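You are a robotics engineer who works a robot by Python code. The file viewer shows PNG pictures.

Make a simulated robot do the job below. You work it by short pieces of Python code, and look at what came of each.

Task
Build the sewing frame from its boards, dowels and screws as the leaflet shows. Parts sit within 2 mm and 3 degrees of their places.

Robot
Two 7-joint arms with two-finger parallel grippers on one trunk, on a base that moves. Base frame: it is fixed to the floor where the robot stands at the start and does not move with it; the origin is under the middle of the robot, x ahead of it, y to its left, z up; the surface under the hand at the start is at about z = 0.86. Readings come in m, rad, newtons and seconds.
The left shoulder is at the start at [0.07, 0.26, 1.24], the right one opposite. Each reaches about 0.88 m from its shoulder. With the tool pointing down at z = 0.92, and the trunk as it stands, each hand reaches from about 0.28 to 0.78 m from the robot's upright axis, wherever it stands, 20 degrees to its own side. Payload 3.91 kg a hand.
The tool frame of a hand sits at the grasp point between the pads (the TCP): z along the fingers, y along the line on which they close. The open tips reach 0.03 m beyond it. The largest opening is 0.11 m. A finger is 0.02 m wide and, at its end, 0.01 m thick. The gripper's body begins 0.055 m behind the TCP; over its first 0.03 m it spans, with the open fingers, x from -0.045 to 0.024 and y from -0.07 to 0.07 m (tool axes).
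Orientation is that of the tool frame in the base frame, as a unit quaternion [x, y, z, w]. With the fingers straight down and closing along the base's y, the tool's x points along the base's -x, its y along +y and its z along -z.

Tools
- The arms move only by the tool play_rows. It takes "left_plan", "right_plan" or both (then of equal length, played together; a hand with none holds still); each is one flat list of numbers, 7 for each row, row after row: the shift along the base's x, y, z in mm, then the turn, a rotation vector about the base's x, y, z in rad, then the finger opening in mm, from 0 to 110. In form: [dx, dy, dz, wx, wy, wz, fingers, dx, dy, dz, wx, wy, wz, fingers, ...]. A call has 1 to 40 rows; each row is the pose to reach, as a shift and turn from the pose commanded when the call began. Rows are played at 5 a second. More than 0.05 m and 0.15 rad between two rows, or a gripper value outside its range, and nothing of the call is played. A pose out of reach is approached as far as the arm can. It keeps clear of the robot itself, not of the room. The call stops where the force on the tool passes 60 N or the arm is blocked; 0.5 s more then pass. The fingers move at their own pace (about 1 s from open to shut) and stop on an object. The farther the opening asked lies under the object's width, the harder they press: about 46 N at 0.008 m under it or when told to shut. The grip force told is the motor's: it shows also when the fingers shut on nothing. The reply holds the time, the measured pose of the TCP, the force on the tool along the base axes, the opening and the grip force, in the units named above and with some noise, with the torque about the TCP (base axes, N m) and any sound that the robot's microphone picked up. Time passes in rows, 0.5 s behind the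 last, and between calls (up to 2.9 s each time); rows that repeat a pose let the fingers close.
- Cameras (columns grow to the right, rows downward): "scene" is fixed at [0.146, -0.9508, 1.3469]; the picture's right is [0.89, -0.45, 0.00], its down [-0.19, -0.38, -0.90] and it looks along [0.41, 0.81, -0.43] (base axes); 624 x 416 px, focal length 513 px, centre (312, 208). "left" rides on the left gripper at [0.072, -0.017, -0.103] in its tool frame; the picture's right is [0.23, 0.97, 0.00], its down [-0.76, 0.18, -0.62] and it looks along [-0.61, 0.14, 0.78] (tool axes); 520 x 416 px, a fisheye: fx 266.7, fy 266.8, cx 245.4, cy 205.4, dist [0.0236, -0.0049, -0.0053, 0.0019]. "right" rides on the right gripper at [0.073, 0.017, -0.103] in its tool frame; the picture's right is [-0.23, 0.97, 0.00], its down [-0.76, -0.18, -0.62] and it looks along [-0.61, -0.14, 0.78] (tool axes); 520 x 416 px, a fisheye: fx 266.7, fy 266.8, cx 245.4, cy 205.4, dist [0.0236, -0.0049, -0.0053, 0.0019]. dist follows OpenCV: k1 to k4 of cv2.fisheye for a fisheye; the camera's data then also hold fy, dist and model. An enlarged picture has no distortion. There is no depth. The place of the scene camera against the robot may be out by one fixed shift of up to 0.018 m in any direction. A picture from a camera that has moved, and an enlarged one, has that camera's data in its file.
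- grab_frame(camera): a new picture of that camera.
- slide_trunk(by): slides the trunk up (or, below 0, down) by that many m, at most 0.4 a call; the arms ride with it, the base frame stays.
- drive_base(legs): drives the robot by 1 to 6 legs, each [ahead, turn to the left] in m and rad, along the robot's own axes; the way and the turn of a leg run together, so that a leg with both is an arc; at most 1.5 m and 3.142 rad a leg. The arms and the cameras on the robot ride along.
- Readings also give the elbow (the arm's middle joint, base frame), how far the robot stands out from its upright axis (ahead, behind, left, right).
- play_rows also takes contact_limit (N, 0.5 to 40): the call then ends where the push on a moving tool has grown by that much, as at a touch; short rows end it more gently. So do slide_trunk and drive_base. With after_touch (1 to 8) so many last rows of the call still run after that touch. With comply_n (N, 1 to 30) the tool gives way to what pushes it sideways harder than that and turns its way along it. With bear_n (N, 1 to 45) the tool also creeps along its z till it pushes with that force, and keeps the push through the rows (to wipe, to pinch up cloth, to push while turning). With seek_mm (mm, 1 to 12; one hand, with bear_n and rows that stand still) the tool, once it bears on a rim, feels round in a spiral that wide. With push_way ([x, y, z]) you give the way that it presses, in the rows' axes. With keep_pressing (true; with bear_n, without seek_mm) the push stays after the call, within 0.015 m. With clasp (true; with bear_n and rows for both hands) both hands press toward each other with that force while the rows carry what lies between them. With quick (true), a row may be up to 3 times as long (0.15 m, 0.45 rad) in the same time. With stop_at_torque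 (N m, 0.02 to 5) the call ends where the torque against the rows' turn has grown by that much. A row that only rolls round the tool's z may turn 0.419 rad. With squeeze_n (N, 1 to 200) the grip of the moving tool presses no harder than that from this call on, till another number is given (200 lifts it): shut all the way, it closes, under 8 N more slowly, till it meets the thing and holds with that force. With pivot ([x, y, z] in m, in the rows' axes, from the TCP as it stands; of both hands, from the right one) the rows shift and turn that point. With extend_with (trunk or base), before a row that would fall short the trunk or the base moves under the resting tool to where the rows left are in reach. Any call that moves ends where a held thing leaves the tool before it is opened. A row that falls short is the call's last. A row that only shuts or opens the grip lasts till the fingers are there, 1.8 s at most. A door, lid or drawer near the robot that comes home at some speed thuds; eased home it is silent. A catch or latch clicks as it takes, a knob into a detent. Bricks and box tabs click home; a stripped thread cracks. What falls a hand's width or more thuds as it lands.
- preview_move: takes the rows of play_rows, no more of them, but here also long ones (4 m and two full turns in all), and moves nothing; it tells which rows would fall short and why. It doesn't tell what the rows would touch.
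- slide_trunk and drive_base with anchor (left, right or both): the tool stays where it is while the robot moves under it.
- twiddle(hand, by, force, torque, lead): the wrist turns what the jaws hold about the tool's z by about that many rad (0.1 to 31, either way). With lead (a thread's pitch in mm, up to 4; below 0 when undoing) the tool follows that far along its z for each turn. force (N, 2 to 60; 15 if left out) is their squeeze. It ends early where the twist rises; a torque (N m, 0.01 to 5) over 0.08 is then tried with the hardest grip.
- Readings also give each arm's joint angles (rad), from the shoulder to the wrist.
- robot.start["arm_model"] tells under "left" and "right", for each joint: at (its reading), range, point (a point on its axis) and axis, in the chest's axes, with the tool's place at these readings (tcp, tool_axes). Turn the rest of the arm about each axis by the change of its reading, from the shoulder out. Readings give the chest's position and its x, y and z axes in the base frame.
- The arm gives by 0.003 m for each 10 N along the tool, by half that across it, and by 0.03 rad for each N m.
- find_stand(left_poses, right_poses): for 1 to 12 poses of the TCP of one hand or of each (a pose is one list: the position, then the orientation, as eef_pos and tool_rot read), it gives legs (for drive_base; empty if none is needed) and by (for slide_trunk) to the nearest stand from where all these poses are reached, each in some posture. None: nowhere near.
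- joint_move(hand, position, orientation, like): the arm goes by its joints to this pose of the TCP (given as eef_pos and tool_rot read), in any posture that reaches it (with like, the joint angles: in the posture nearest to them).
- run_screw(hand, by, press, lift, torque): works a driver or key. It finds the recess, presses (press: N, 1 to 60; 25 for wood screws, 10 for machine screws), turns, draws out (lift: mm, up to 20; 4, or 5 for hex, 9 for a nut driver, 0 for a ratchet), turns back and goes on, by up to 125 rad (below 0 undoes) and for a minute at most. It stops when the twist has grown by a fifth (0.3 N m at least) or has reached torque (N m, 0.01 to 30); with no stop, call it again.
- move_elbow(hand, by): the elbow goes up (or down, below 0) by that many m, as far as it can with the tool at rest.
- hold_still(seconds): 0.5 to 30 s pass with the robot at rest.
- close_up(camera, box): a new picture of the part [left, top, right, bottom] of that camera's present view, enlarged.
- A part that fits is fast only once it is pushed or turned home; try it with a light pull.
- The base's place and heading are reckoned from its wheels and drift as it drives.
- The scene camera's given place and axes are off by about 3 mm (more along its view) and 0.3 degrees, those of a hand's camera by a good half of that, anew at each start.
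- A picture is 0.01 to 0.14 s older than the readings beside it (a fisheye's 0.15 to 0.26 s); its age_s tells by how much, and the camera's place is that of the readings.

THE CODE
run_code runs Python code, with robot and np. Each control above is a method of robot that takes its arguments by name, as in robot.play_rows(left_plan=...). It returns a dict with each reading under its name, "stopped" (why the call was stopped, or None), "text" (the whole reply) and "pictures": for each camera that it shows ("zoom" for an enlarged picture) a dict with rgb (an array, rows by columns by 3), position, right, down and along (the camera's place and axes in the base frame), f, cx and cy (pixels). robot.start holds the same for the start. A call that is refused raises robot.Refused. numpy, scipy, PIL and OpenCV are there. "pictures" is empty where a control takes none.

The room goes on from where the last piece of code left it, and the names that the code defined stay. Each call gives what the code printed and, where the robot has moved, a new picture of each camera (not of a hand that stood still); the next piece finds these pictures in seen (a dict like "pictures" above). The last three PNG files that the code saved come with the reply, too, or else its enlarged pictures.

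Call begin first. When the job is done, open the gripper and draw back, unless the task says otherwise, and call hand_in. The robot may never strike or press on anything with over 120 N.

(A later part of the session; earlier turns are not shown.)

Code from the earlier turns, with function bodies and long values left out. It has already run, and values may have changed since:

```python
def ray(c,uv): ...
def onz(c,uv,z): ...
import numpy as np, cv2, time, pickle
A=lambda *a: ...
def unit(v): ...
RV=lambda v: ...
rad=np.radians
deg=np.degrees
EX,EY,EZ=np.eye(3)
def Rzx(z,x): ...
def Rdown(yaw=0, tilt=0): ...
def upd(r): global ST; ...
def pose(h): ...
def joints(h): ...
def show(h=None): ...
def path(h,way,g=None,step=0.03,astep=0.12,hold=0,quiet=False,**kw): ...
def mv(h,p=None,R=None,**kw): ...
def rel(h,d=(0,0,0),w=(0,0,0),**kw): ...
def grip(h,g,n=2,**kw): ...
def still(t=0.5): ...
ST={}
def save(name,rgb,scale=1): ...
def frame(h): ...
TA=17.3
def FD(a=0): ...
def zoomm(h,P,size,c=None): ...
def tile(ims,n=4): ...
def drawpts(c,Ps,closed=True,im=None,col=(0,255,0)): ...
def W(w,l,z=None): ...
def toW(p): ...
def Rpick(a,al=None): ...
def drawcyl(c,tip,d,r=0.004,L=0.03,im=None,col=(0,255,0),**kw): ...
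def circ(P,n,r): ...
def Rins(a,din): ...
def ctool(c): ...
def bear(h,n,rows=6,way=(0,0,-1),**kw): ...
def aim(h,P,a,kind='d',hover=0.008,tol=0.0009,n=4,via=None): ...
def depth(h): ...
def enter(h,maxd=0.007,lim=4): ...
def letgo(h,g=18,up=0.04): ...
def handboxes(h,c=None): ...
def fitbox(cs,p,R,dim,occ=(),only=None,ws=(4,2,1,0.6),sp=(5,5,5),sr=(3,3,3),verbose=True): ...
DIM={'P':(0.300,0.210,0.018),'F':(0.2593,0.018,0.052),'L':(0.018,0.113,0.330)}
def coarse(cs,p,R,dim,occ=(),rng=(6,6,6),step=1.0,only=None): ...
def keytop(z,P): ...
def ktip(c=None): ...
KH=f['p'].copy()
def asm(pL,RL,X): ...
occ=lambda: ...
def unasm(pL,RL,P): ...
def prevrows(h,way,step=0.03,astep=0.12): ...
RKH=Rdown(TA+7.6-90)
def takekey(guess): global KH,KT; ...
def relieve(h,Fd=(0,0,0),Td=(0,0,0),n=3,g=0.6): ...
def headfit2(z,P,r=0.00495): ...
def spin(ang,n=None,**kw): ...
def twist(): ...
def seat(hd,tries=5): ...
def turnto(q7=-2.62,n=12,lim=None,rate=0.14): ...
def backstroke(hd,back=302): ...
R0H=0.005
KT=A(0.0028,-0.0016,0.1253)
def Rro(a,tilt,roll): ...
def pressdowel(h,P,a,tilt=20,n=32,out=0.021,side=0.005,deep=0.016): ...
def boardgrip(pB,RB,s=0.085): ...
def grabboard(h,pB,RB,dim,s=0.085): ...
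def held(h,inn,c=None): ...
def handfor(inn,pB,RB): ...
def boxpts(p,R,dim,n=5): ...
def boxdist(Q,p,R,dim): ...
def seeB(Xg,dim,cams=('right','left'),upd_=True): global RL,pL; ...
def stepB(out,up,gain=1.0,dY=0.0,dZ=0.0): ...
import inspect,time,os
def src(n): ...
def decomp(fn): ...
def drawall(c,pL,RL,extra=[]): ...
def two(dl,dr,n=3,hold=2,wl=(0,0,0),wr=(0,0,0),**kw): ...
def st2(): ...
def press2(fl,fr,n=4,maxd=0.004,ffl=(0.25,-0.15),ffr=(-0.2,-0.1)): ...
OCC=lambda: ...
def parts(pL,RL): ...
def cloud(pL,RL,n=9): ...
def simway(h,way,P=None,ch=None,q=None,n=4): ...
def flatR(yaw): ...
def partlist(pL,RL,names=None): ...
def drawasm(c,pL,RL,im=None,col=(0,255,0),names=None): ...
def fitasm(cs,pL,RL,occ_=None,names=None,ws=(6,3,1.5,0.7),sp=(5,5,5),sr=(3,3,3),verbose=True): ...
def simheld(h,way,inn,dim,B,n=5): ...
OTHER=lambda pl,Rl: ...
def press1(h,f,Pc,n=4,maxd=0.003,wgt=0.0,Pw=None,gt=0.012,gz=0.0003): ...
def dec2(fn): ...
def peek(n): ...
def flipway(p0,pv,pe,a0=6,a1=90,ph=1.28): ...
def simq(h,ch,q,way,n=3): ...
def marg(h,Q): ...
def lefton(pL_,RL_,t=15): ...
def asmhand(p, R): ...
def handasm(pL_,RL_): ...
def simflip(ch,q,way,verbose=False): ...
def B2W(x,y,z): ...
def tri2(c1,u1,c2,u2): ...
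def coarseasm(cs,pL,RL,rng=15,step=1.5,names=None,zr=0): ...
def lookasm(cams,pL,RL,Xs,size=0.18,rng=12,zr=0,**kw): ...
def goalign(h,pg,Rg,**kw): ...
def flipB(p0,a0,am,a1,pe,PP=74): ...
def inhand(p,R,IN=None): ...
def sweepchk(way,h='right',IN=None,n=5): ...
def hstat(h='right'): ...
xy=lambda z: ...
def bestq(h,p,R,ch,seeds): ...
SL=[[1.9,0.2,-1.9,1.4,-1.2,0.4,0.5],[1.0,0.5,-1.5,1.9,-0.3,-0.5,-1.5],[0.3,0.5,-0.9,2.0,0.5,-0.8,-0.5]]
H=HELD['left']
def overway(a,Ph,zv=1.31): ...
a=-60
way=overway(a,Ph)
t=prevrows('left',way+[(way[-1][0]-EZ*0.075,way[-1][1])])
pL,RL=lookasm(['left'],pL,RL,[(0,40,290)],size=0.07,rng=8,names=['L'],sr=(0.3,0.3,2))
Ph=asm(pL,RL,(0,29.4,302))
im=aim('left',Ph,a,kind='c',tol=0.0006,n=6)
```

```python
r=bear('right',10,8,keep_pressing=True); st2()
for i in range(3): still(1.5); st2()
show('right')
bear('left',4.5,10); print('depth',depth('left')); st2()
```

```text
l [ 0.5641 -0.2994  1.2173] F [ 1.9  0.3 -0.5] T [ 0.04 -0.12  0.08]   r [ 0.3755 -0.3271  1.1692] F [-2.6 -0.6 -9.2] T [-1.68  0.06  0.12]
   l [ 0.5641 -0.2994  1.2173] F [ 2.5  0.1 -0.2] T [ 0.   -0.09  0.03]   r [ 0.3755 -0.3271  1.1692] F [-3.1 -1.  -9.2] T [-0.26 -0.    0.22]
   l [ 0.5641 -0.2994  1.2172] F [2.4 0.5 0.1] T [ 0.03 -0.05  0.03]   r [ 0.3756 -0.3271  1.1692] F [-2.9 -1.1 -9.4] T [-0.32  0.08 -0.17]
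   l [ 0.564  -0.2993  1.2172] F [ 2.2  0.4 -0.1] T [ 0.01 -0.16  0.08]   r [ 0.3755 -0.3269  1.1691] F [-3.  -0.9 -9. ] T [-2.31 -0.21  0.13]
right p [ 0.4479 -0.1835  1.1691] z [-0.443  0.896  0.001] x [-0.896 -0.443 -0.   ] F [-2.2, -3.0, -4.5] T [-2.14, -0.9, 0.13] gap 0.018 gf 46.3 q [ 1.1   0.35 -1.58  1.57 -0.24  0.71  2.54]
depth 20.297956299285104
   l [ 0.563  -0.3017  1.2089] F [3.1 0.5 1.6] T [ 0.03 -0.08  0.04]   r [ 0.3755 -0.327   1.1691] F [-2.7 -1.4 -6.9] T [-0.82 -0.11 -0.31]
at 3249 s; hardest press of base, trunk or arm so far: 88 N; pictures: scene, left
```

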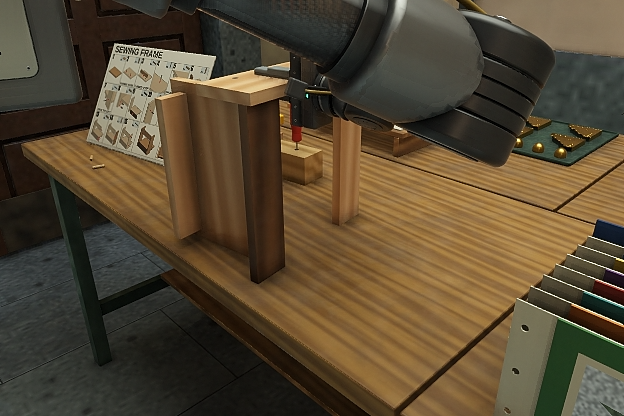

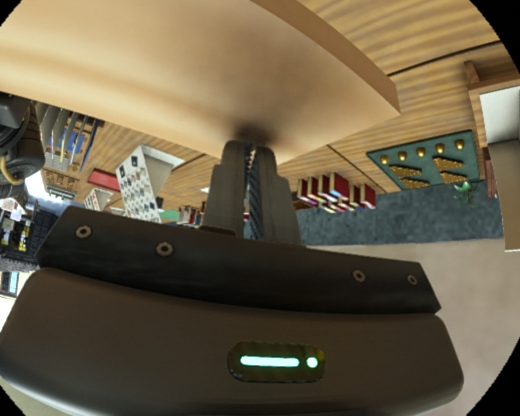

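```python
grip('right',30,3,quiet=True); still(0.6); st2()
bear('left',4.5,8); print('depth',depth('left')); st2()
F=A(ST['left_mean force']); 
if np.hypot(F[0],F[1])>1.5:
    rel('left',(F[0]*0.00015,F[1]*0.00015,0),hold=2); still(0.5); st2(); bear('left',4.5,8); print('depth',depth('left')); st2()
save('a.png',zoomm('left',H['hole']+EZ*0.008,0.022)['rgb'],1.2)
```

```text
l [ 0.563  -0.3011  1.2091] F [ 0.9 -0.6 -0.6] T [ 0.01 -0.03 -0.03]   r [ 0.3778 -0.3256  1.1657] F [-0.1 -0.1  0.1] T [-0.   -0.01  0.  ]
depth 22.597956299285293
   l [ 0.5632 -0.3001  1.2066] F [1.8 0.3 2.7] T [-0.07 -0.12  0.01]   r [ 0.3776 -0.3256  1.1658] F [-0.1 -0.  -0. ] T [ 0.   -0.06  0.  ]
   l [ 0.5632 -0.3001  1.2066] F [2.9 0.  4.6] T [-0.04 -0.13  0.05]   r [ 0.3776 -0.3257  1.1659] F [-0.  -0.  -0.4] T [ 0.   -0.03 -0.01]
depth 22.597956299285293
   l [ 0.5632 -0.3001  1.2066] F [2.4 0.  4.4] T [-0.05 -0.09  0.03]   r [ 0.3776 -0.3257  1.1659] F [0.  0.1 0.2] T [ 0.02 -0.02 -0.01]
at 3256 s; hardest press of base, trunk or arm so far: 88 N; pictures: scene, right, left, a.png
```

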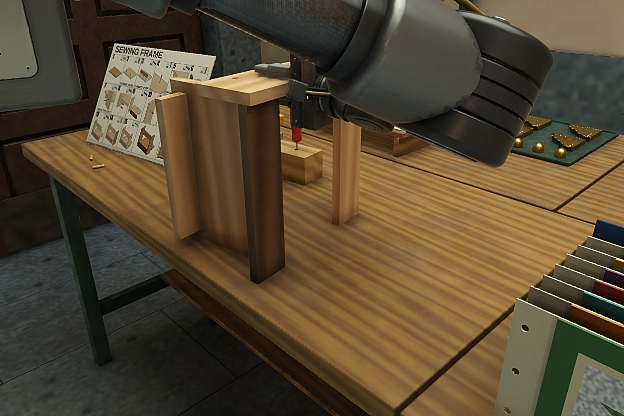

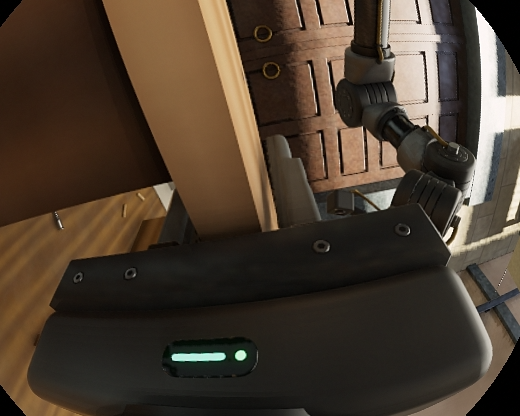

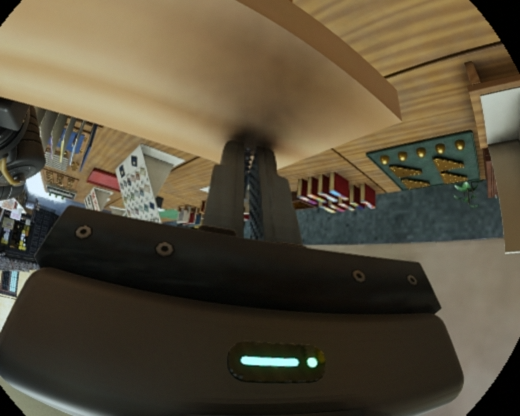

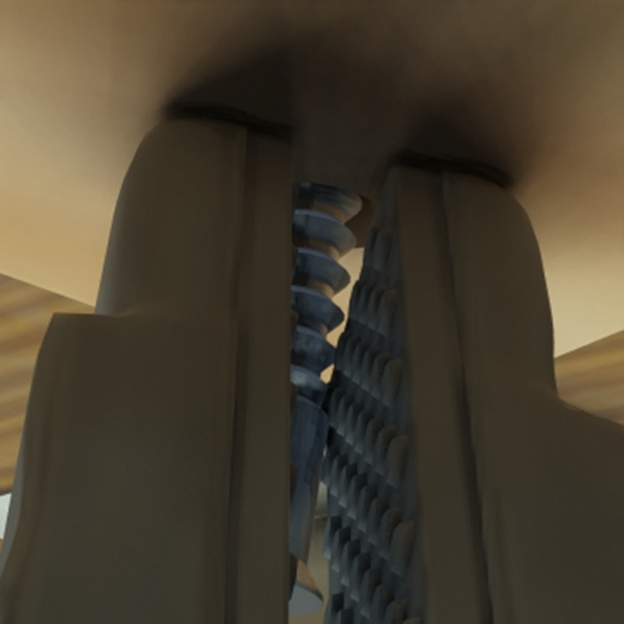

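```python
bear('left',1.5,5); HOLE=H['hole'].copy()
letgo('left',22,0.06); still(0.6)
z=zoomm('left',HOLE+EZ*0.012,0.03); zs=zoomm('scene',HOLE+EZ*0.012,0.04)
save('a.png',tile([drawcyl(z,HOLE+EZ*0.028,EZ,0.005,0.028),zs['rgb']],2),1.2)
p,R=pose('right'); mv('right',p+EZ*0.003,R,hold=1,quiet=True)
grip('right',0,3,squeeze_n=200,quiet=True); still(0.6); st2(); still(2); st2()
```

```text
l [ 0.5615 -0.2991  1.2677] F [ 0.4 -0.1  0.2] T [ 0.03 -0.02 -0.01]   r [ 0.3768 -0.3278  1.1693] F [-0.6  0.1 -0.3] T [ 0.55  0.14 -0.26]
   l [ 0.562  -0.3     1.2672] F [-0.1  0.1 -0. ] T [-0.02  0.01 -0.01]   r [ 0.3768 -0.3278  1.1693] F [-0.3 -0.   0. ] T [ 0.23  0.03 -0.11]
at 3265 s; hardest press of base, trunk or arm so far: 88 N; pictures: scene, right, left, a.png
```

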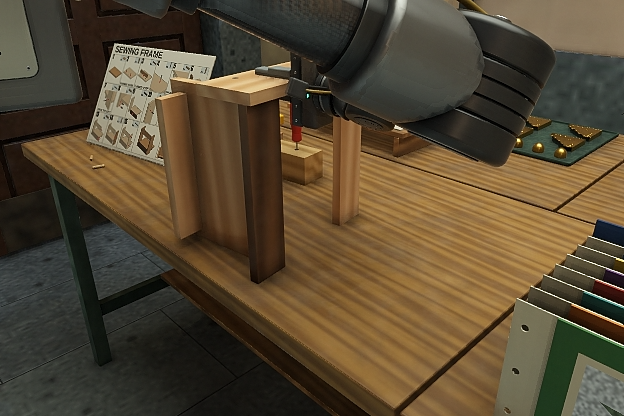

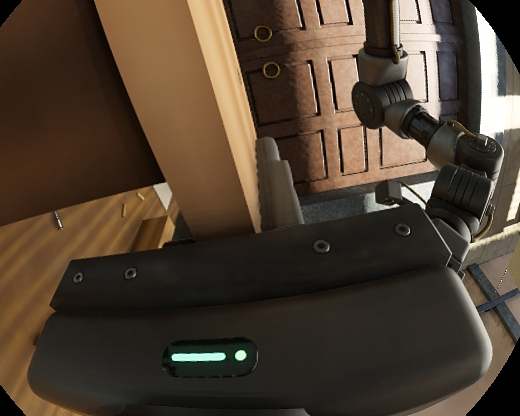

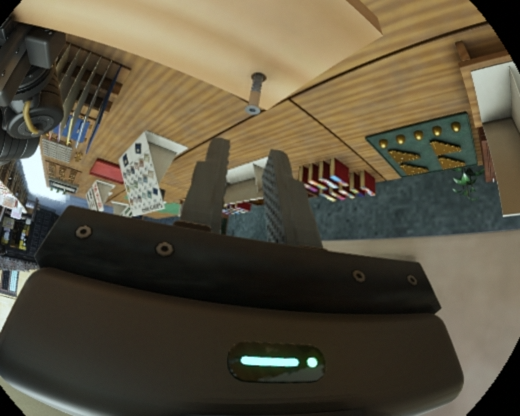

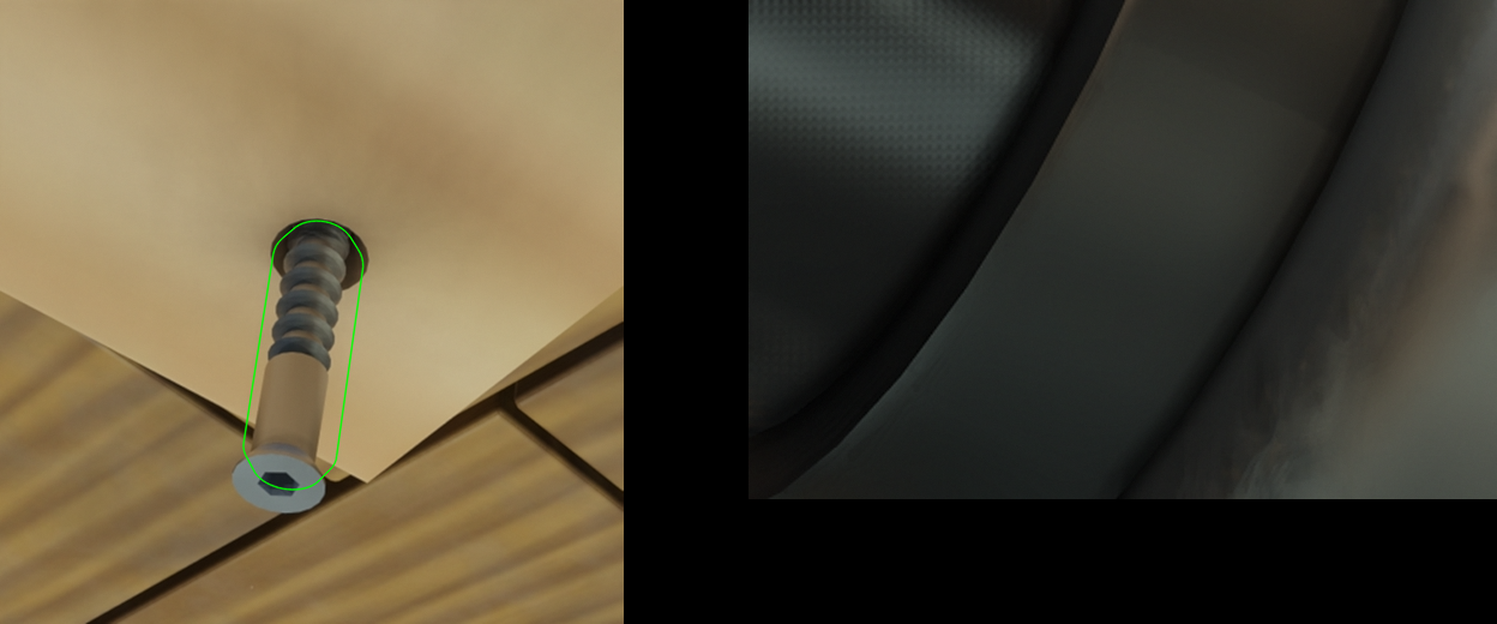

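```python
print(toW(KH))
p,R=pose('left')
way=[(p+EZ*0.04,R),(W(0.58,-0.12,1.30),Rdown(TA-75,20)),(A([KH[0],KH[1],1.22]),RKH),(A([KH[0],KH[1],1.10]),RKH),(A([KH[0],KH[1],1.045]),RKH)]
t=prevrows('left',way+[(A([KH[0],KH[1],0.985]),RKH)]); print(t); simway('left',way,cloud(pL,RL))
assert t.startswith('every')
path('left',way[:4],g=100,hold=1); still(0.6)
z=zoomm('left',A([KH[0],KH[1],0.9946]),0.09)
im=drawpts(z,circ(A([KH[0],KH[1],0.9946]),EZ,0.005)); im=drawpts(z,circ(W(0.63,-0.092,1.053),EZ,0.012),im=im); save('a.png',im,1.3)
```

```text
[0.6229 0.004  0.9307]
every row is in reach
   [ 0.562 -0.3    1.307] q [ 1.65  0.69 -1.29  1.83 -1.26 -0.1   1.93] err 0.000 clear 0.158
   [ 0.58 -0.12  1.3 ] q [ 1.9   0.88 -1.61  1.59 -1.44  0.32  1.29] err 0.000 clear 0.197
   [0.623 0.004 1.22 ] q [ 1.94  0.77 -2.07  1.22 -1.44  0.33  0.79] err 0.000 clear 0.242
   [0.623 0.004 1.1  ] q [ 1.71  0.78 -2.08  1.2  -1.22  0.23  0.84] err 0.000 clear 0.195
   [0.623 0.004 1.045] q [ 1.59  0.76 -2.09  1.14 -1.12  0.22  0.83] err 0.000 clear 0.187
at 3270 s; hardest press of base, trunk or arm so far: 88 N; pictures: scene, left, a.png
```

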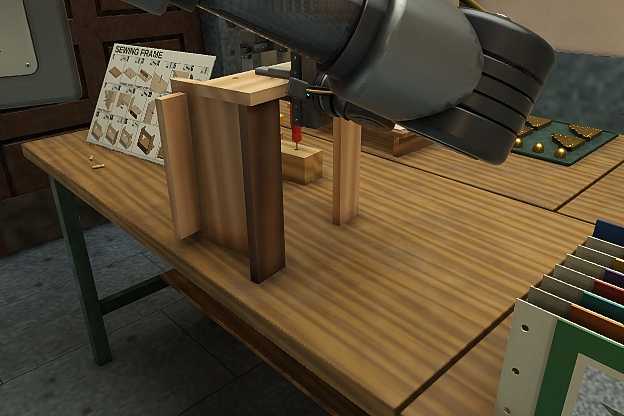

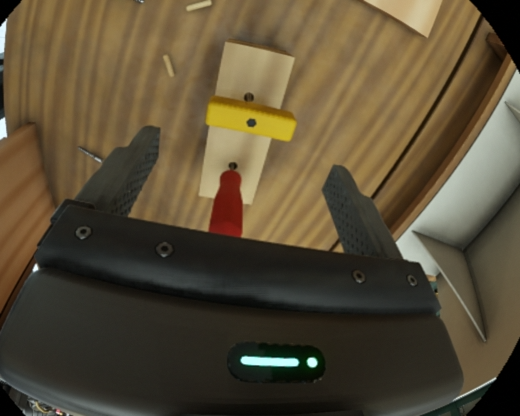

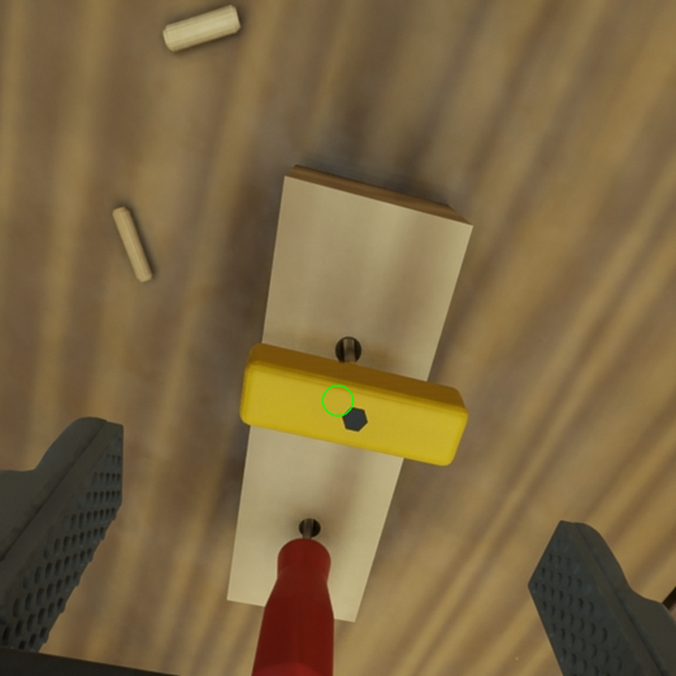

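```python
g=onz(z,(355/1.3,419/1.3),0.9946); print(toW(g))
mv('left',A([g[0],g[1],1.045]),RKH,step=0.015,hold=1); still(0.6)
z,zs=takekey(g)
c=frame('left'); pc,Rc=ctool(c)
save('a.png',tile([drawpts(z,circ(pc+Rc@KT,EZ,0.002)),zs['rgb']],2),1.3); print(toW(KH)); show('left')
```

```text
[0.6303 0.0003 0.9946]
top [0.6306 0.0004 0.9946] area 44.94 rect 630.2 1.0 73.3 19.8 angle 8.5
hole [0.6277 0.0035 0.9293] by size [0.6277 0.0034 0.9291] dia 10.848 score 0.94 res 0.007
lean deg [-2.5  2.7]
top [ 0.6318 -0.0008  0.9946] area 45.22 rect 632.0 -1.0 68.3 17.8 angle 8.6
top in tool [0.0002 0.0001 0.0257]
gap 0.0755 [0.3, 0.8, 0.2]
[0.6277 0.0035 0.9293]
left p [0.5944 0.2078 1.0877] z [-0.019  0.033 -0.999] x [-0.435  0.899  0.038] F [0.0, -0.6, -0.5] T [-0.04, -0.04, 0.0] gap 0.0755 gf 45.6 q [ 1.72  0.71 -2.2   1.15 -1.15  0.28  0.88]
at 3282 s; hardest press of base, trunk or arm so far: 88 N; pictures: scene, left, a.png
```

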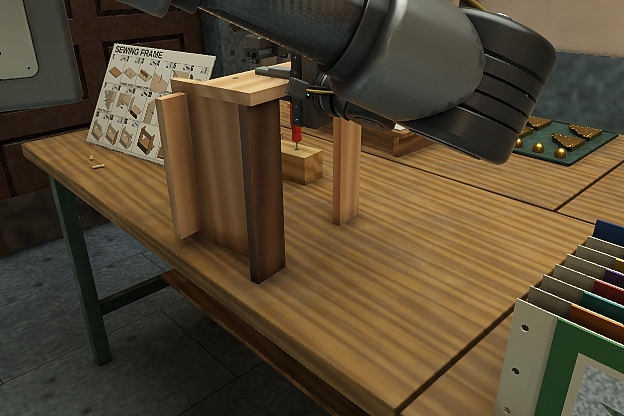

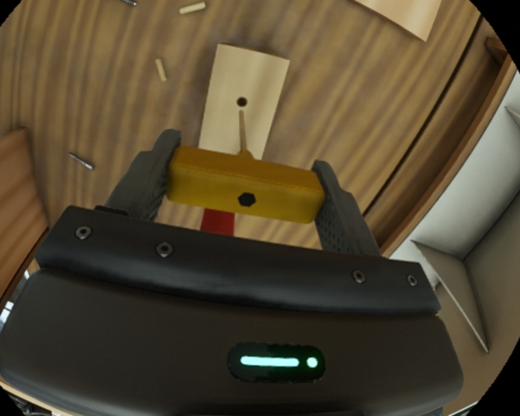

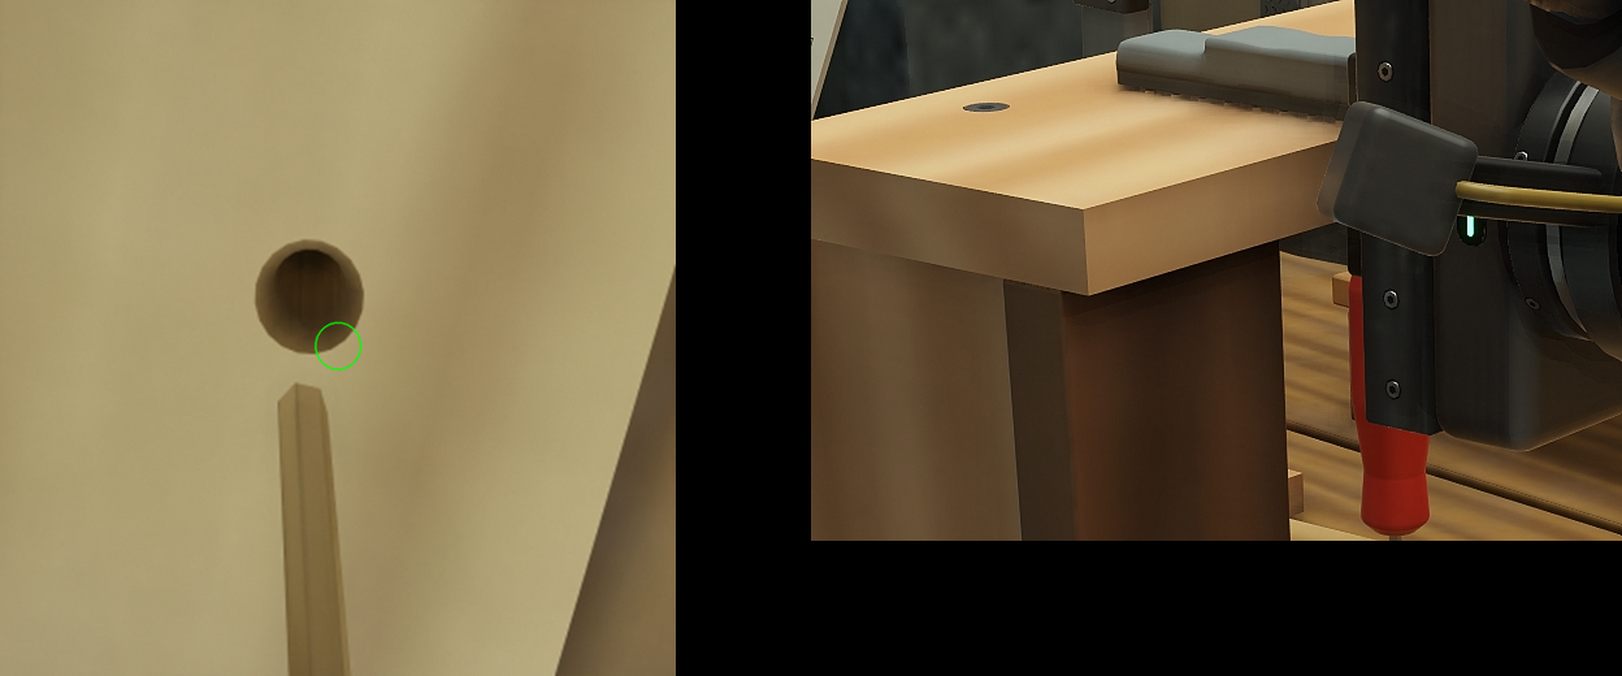

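```python
def intoolz(c,uv,zt):
    pc,Rc=ctool(c); o=Rc.T@(c['position']-pc); d=Rc.T@unit(ray(c,uv)); return o+d*(zt-o[2])/d[2]
c=frame('left'); pc,Rc=ctool(c)
kt=intoolz(z,(303/1.3,408/1.3),0.1253); print(kt)
zt=zoomm('left',pc+Rc@A([0,0,-0.005]),0.045,c)
tp,ar=keytop(zt,pc+Rc@A([0,0,-0.005])); ktop=Rc.T@(tp-pc); print(ktop,ar)
z=zoomm('left',pc+Rc@kt,0.016,c)
def drawkey(z,kt,ktop):
    pc,Rc=ctool(z); ax=unit(kt-ktop); im=drawpts(z,circ(pc+Rc@kt,Rc@ax,0.0022))
    for s in(0.02,0.04,0.06): im=drawpts(z,circ(pc+Rc@(kt-ax*s),Rc@ax,0.0022),im=im)
    return im
save('a.png',tile([drawkey(z,kt,ktop),drawkey(zt,kt,ktop)],2),1.4)
```

```text
[-0.0032 -0.0035  0.1253]
[-0.0004  0.0003 -0.005 ] 45.77
at 3282 s; hardest press of base, trunk or arm so far: 88 N; pictures: a.png
```

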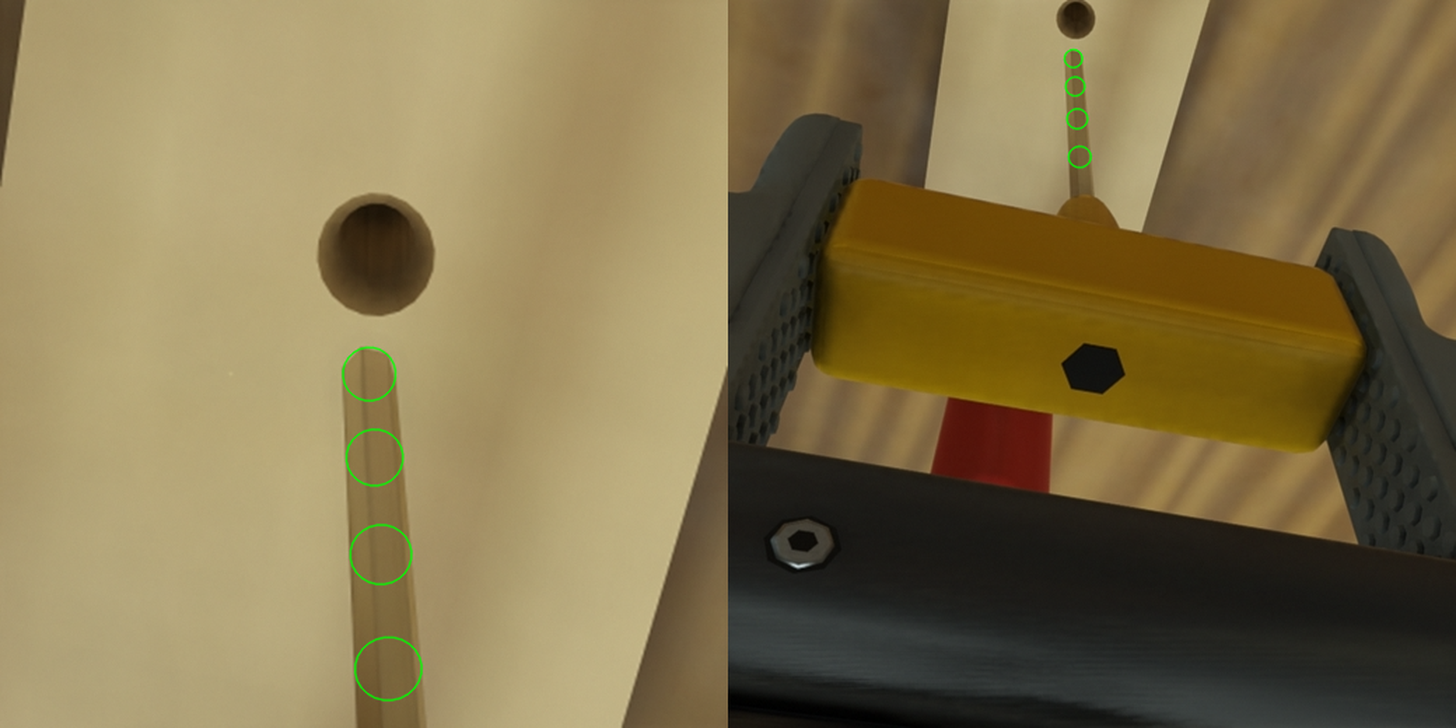

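```python
KT=intoolz(z,(369/1.4,374/1.4),0.125); KTOP=ktop.copy(); print(KT)
def setKR():
    global KR
    ax=unit(KT-KTOP); w=np.cross(ax,EZ); KR=RV(unit(w)*np.arcsin(np.linalg.norm(w)))
setKR(); AX=EZ.copy(); RT=np.eye(3)
def Rkey():
    R=RT.T@pose('left')[1]@KR.T; return RT@Rdown(deg(np.arctan2(-R[1,0],-R[0,0])))@KR
hd=HOLE+EZ*0.030
Rk=Rdown(TA-30)@KR; p,R=pose('left')
way=[(A([p[0],p[1],1.25]),R),(W(0.60,-0.08,1.36),Rdown(TA-60)),(hd+EZ*0.035-Rk@KT,Rk),(hd+EZ*0.012-Rk@KT,Rk)]
t=prevrows('left',way); print(t); simway('left',way,cloud(pL,RL)); print(toW(way[-1][0]))
assert t.startswith('every')
path('left',way[:3],hold=1); still(0.6)
z=zoomm('left',hd,0.03); save('a.png',drawpts(z,circ(ktip(z),EZ,0.002),im=drawpts(z,circ(hd,EZ,0.005)),col=(255,0,0)),1.2); show()
```

```text
[-0.0031 -0.0035  0.125 ]
every row is in reach
   [0.633 0.002 1.25 ] q [ 2.02  0.68 -2.22  1.14 -1.43  0.44  0.78] err 0.000 clear 0.198
   [ 0.6  -0.08  1.36] q [ 2.28  0.54 -2.32  1.29 -1.44  0.66  1.35] err 0.000 clear 0.267
   [ 0.573 -0.318  1.366] q [ 2.18  0.02 -2.23  1.02 -1.44  0.82  2.14] err 0.000 clear 0.271
   [ 0.573 -0.318  1.343] q [ 2.14  0.06 -2.19  1.08 -1.41  0.75  2.2 ] err 0.000 clear 0.251
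[ 0.5734 -0.3181  1.3428]
left p [ 0.6325 -0.1175  1.3658] z [-0.014  0.034 -0.999] x [-0.977  0.212  0.021] F [0.1, 0.3, -0.1] T [-0.01, -0.01, 0.01] gap 0.0755 gf 46.2 q [ 2.23  0.02 -2.34  1.11 -1.28  0.9   2.26]
right p [ 0.4497 -0.1845  1.1693] z [-0.445  0.896 -0.001] x [-0.896 -0.445  0.002] F [1.2, -1.2, 0.0] T [0.02, -0.04, 0.13] gap 0.0178 gf 45.8 q [ 1.11  0.35 -1.58  1.57 -0.23  0.72  2.55]
at 3287 s; hardest press of base, trunk or arm so far: 88 N; pictures: scene, left, a.png
```

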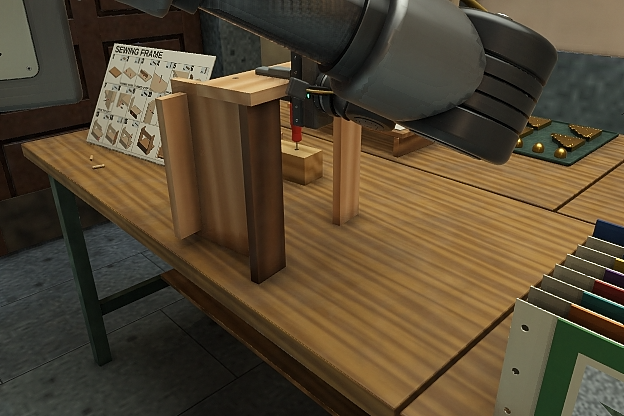

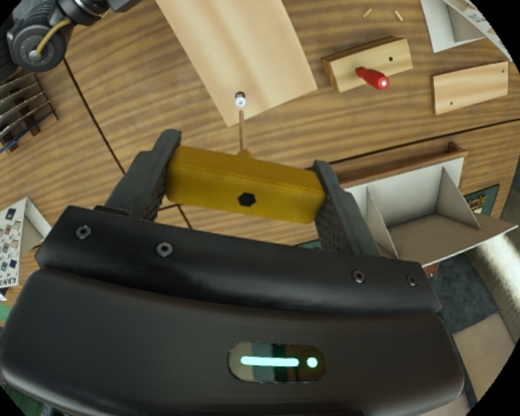

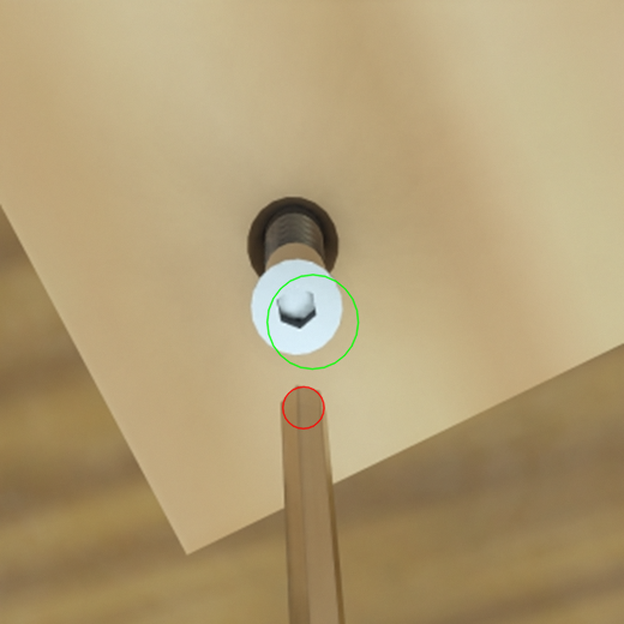

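```python
hd=onz(z,(296/1.2,307/1.2),hd[2]); Rk=Rdown(TA-8)@KR
mv('left',hd+EZ*0.008-Rk@KT,Rk,step=0.008,hold=1); print(joints('left').round(2))
hd=seat(hd); print(toW(hd))
r=turnto(lim=0.8); st2()
```

```text
[ 2.17  0.04 -2.28  1.13 -1.29  0.83  2.66]
  aim 2 (0.3 0.1 g3.6 r5.015)
  seat [-0.6, (-0.6, -0.0), (2.4, 0.02), (1.5, 0.01), (1.5, 0.02), (1.5, 0.15)]
[ 0.5714 -0.3204  1.2049]
  turned 4.32 sank 2.6 twist 0.23 qL [ 2.26  0.   -2.58  1.27 -0.78  0.97 -2.47] qR [0.35 2.55] 
   l [ 0.5748 -0.3213  1.3251] F [0.3 0.2 8.6] T [-0.1   0.03  0.23]   r [ 0.3753 -0.3284  1.168 ] F [ 1.4 -0.3  1. ] T [-0.69 -0.1   0.31]
at 3306 s; hardest press of base, trunk or arm so far: 88 N; pictures: scene, left, kv.png
```

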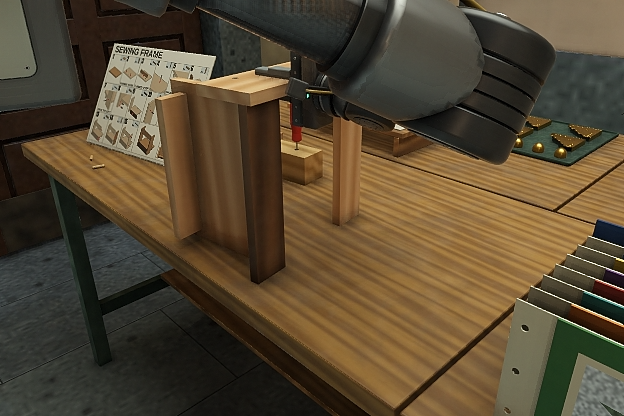

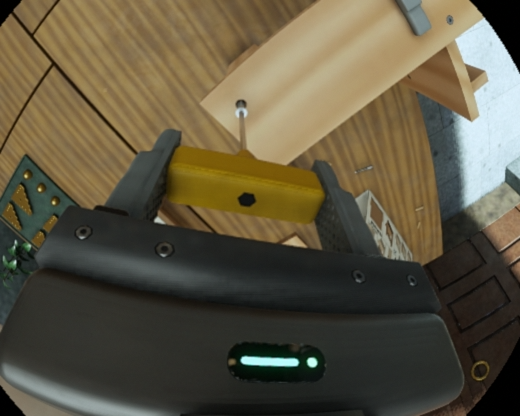

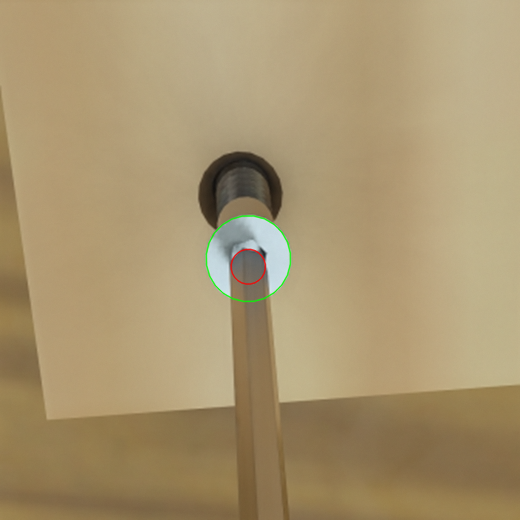

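```python
ZS=HOLE[2]
def strokes(hd,n,stop=0.0045,lim=0.6):
    for k in range(n):
        hd=backstroke(hd)
        q=joints('left')
        if q[2]<-2.3:
            upd(robot.move_elbow(hand='left',by=-0.03)); R=Rkey(); mv('left',hd+AX*0.006-R@KT,R,hold=1)
        q=joints('left')
        if q[6]<2.2: spin(rad(60))
        hd=seat(hd); out_=(hd[2]-ZS); print('head out %.1f'%(out_*1000))
        if out_<stop: return hd,True
        r=turnto(lim=lim)
        Fr=A(ST['right_force']); 
        if r['stopped'] or twist()>1.3 or np.linalg.norm(Fr)>15 or joints('left')[1]<-0.15: print('check',Fr); return hd,False
    return hd,False
t0=time.time(); hd,near=strokes(hd,3); print(time.time()-t0); st2()
```

```text
aim 5 (0.0 0.5 g3.9 r5.002)
  seat [2.6, (2.7, 0.2)]
head out 26.9
  turned 4.63 sank 2.5 twist 0.36 qL [ 2.26  0.01 -2.58  1.29 -0.75  0.95 -2.31] qR [0.35 2.55] 
  aim 3 (0.2 -0.1 g4.3 r4.987)
  seat [2.0, (2.5, 0.3)]
head out 24.2
  turned 4.74 sank 0.4 twist 0.37 qL [ 2.26  0.01 -2.57  1.3  -0.75  0.94 -2.29] qR [0.35 2.55] 
  aim 5 (0.1 -0.3 g3.8 r4.978)
  seat [2.8, (2.9, 0.43)]
head out 20.3
  turned 4.73 sank 1.0 twist 0.46 qL [ 2.25  0.01 -2.57  1.28 -0.75  0.95 -2.28] qR [0.34 2.55] 
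306.6522674560547
   l [ 0.5744 -0.3236  1.3182] F [-0.6 -0.4  8.6] T [-0.09  0.19  0.46]   r [ 0.3755 -0.3279  1.168 ] F [2.4 1.1 0.4] T [0.15 0.12 0.01]
at 3390 s; hardest press of base, trunk or arm so far: 88 N; pictures: scene, left, kv.png
```

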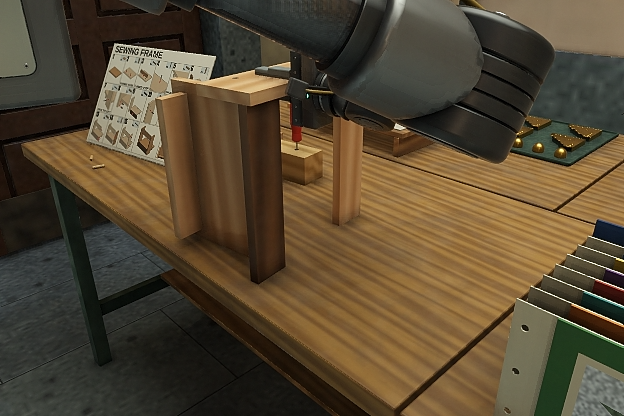

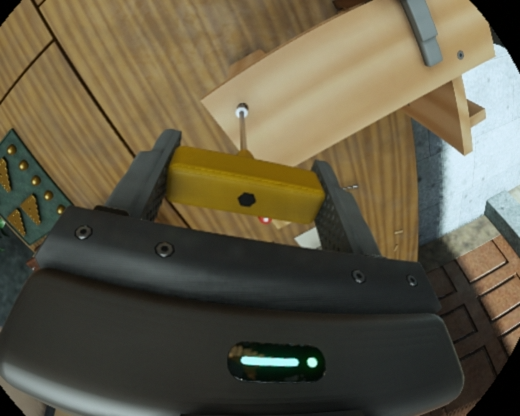

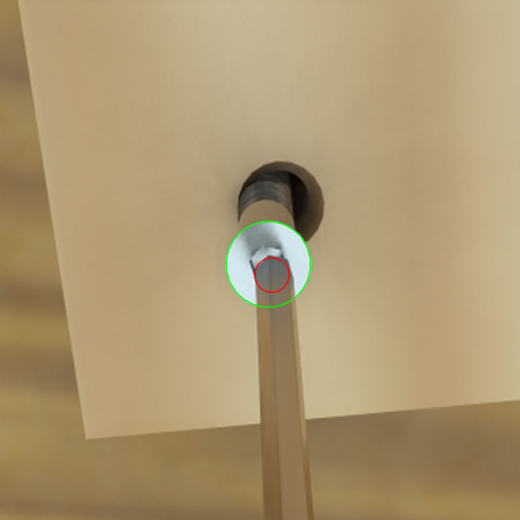

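```python
spin(rad(2.5),1); rel('left',AX*0.025,step=0.004); ims=[]; ZZ=[]
for k in range(3):
    still(0.6); c=frame('left'); z=zoomm('left',HOLE+EZ*0.008,0.02,c); ims.append(z['rgb']); ZZ.append((c,z,zoomm('left',HOLE-EZ*0.08,0.12,c)))
    if k<2: spin(rad(100))
save('a.png',tile(ims+[x[2]['rgb'] for x in ZZ],3),1.0); st2()
```

```text
l [ 0.575  -0.3213  1.3378] F [ 0.1  0.  -0.8] T [-0.03  0.02  0.02]   r [ 0.3763 -0.3268  1.1687] F [-1.   0.2  1.4] T [-1.4  -0.2   0.11]
at 3400 s; hardest press of base, trunk or arm so far: 88 N; pictures: scene, left, a.png
```

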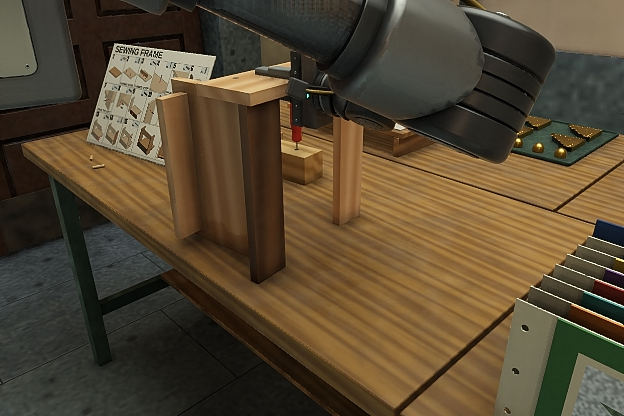

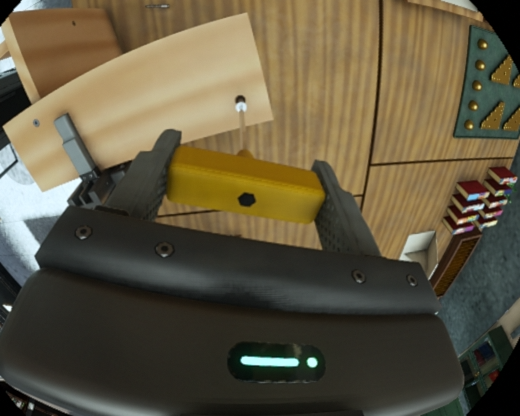

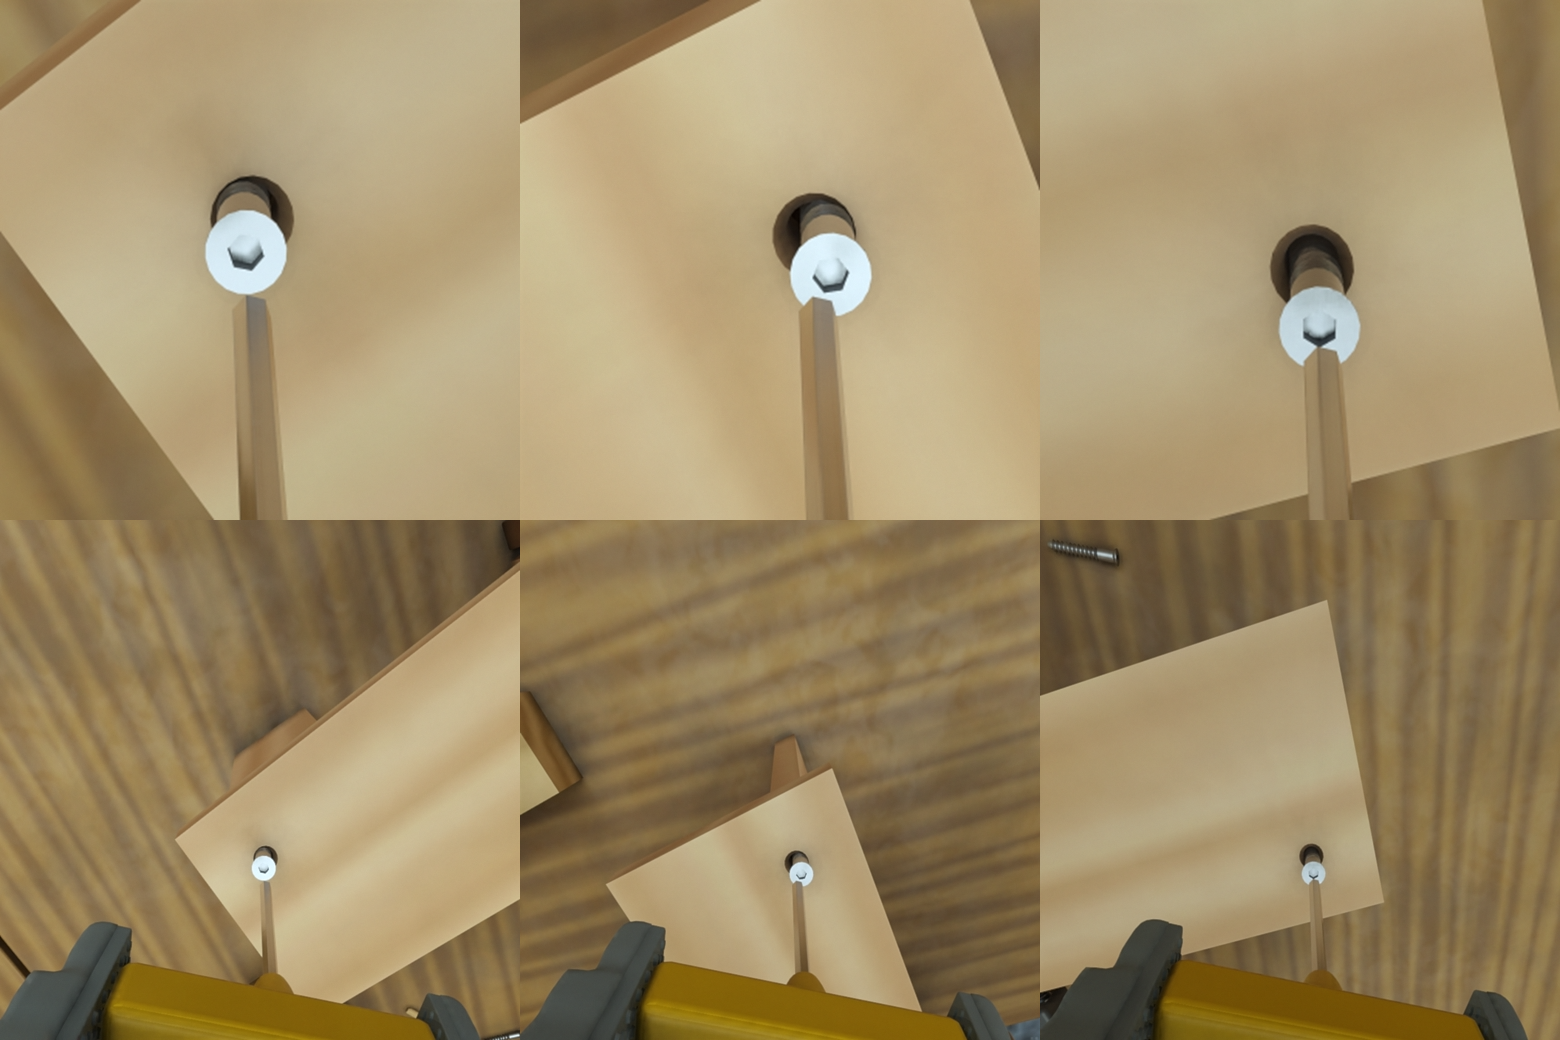

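```python
res=[]
for c,z,zw in ZZ:
    pl,Rl=fitbox([z,zw],coarse([zw],pL,RL,DIM['L'],occ(),rng=(6,6,0),step=1.0),RL,DIM['L'],handboxes('left',c),ws=(3,1.5,0.7),sp=(5,5,0.5),sr=(0.2,0.2,2),verbose=False)
    hp,r,s=headfit2(z,A([hd[0],hd[1],ZS+0.018])); h3=z['position']+(hp-z['position'])*R0H/r
    res.append((pl,Rl,z['position'],unit(hp-z['position']))); print(unasm(pl,Rl,h3).round(2),round(s,2))
M=np.zeros((3,3));b=np.zeros(3)
for pl,Rl,o,d in res:
    o2=unasm(pl,Rl,o); d2=Rl.T@d; Pm=np.eye(3)-np.outer(d2,d2); M+=Pm; b+=Pm@o2
print('head',np.linalg.solve(M,b))
pL,RL=res[-1][:2]
cs=zoomm('scene',asm(pL,RL,(290,30,285)),0.06); save('a.png',cs['rgb'],1.5)
```

```text
coarse [-1. -3.  0.] 2.17
[-20.19  27.08 301.78] 0.97
  coarse [0. 0. 0.] 0.0
[-18.2   27.   301.76] 0.87
  coarse [ 1. -2.  0.] 1.29
[-19.82  27.65 301.67] 0.83
head [-18.7812  27.2372 301.8379]
at 3400 s; hardest press of base, trunk or arm so far: 88 N; pictures: a.png
```

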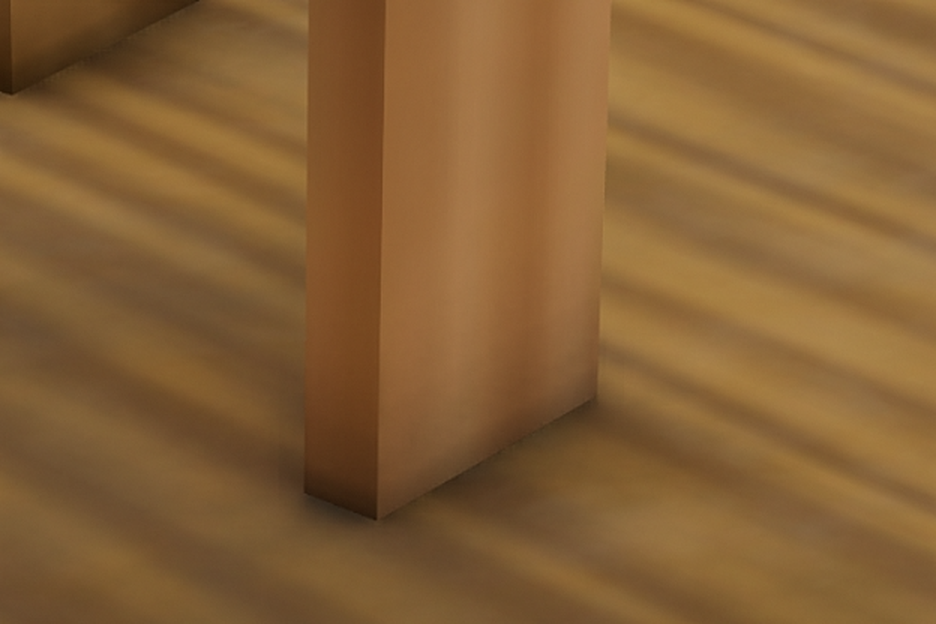

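```python
def S2pose(ws,ls,head,z=1.177):
    Y_=FD(head); R_=np.c_[-EZ,Y_,np.cross(-EZ,Y_)]
    return W(ws,ls,z)-R_@A([-9,29.5-56.5,302-165])*0.001,R_
def onC(pL_,RL_,X=115,Y=18): return asm(pL_,RL_,(X,Y,284.9)),Rzx(RL_[:,1],RL_[:,0])
for ws,ls,head in[(0.52,-0.31,62),(0.53,-0.32,70),(0.51,-0.33,55)]:
    pg_,Rg_=S2pose(ws,ls,head); ph_,Rh_=handasm(pg_,Rg_)
    print(head,'corners',[toW(asm(pg_,Rg_,X)).round(3)[:2] for X in[(318,9,0),(318,242,52)]],toW(ph_).round(3))
    print(prevrows('right',[(ph_+EZ*0.01,Rh_)])[:200]); q=simway('right',[(ph_+EZ*0.01,Rh_)])
    print('  C',bestq('right',*onC(pg_,Rg_),None,[[1.0,0.3,-1.4,1.4,-0.3,0.5,1.0]]))
    print('  key',bestq('left',W(ws,ls,1.32),Rdown(TA+180),None,SL[:1]))
```

```text
62 corners [array([ 0.244, -0.186]), array([ 0.399, -0.005])] [ 0.357 -0.201  1.168]
every row is in reach
   [ 0.357 -0.201  1.178] q [ 0.78  0.15 -1.53  1.9   0.13 -0.33  2.32] err 0.000 clear 9
  C (0.49, array([ 0.9,  0.2, -1.6,  1.2,  0.2,  0.3,  0.9]))
  key (0.35, array([ 2.2,  0.2, -2.2,  1.5, -1.1,  0.7, -0. ]))
70 corners [array([ 0.239, -0.236]), array([ 0.368, -0.035])] [ 0.353 -0.235  1.168]
every row is in reach
   [ 0.353 -0.235  1.178] q [ 0.86  0.26 -1.53  1.9   0.02 -0.14  2.44] err 0.000 clear 9
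  C (0.46, array([ 0.9,  0.2, -1.6,  1.1,  0.1,  0.6,  1. ]))
  key (0.35, array([ 2.2,  0.2, -2.2,  1.5, -1.1,  0.7, -0. ]))
55 corners [array([ 0.251, -0.174]), array([ 0.427, -0.013])] [ 0.361 -0.202  1.168]
every row is in reach
   [ 0.361 -0.202  1.178] q [ 0.71  0.13 -1.52  1.92  0.24 -0.44  2.21] err 0.000 clear 9
  C (0.55, array([ 0.8,  0.2, -1.6,  1.4,  0.2,  0.2,  0.9]))
  key (0.35, array([ 2.2,  0.2, -2.2,  1.5, -1.1,  0.7,  0. ]))
at 3400 s; hardest press of base, trunk or arm so far: 88 N; pictures: scene
```

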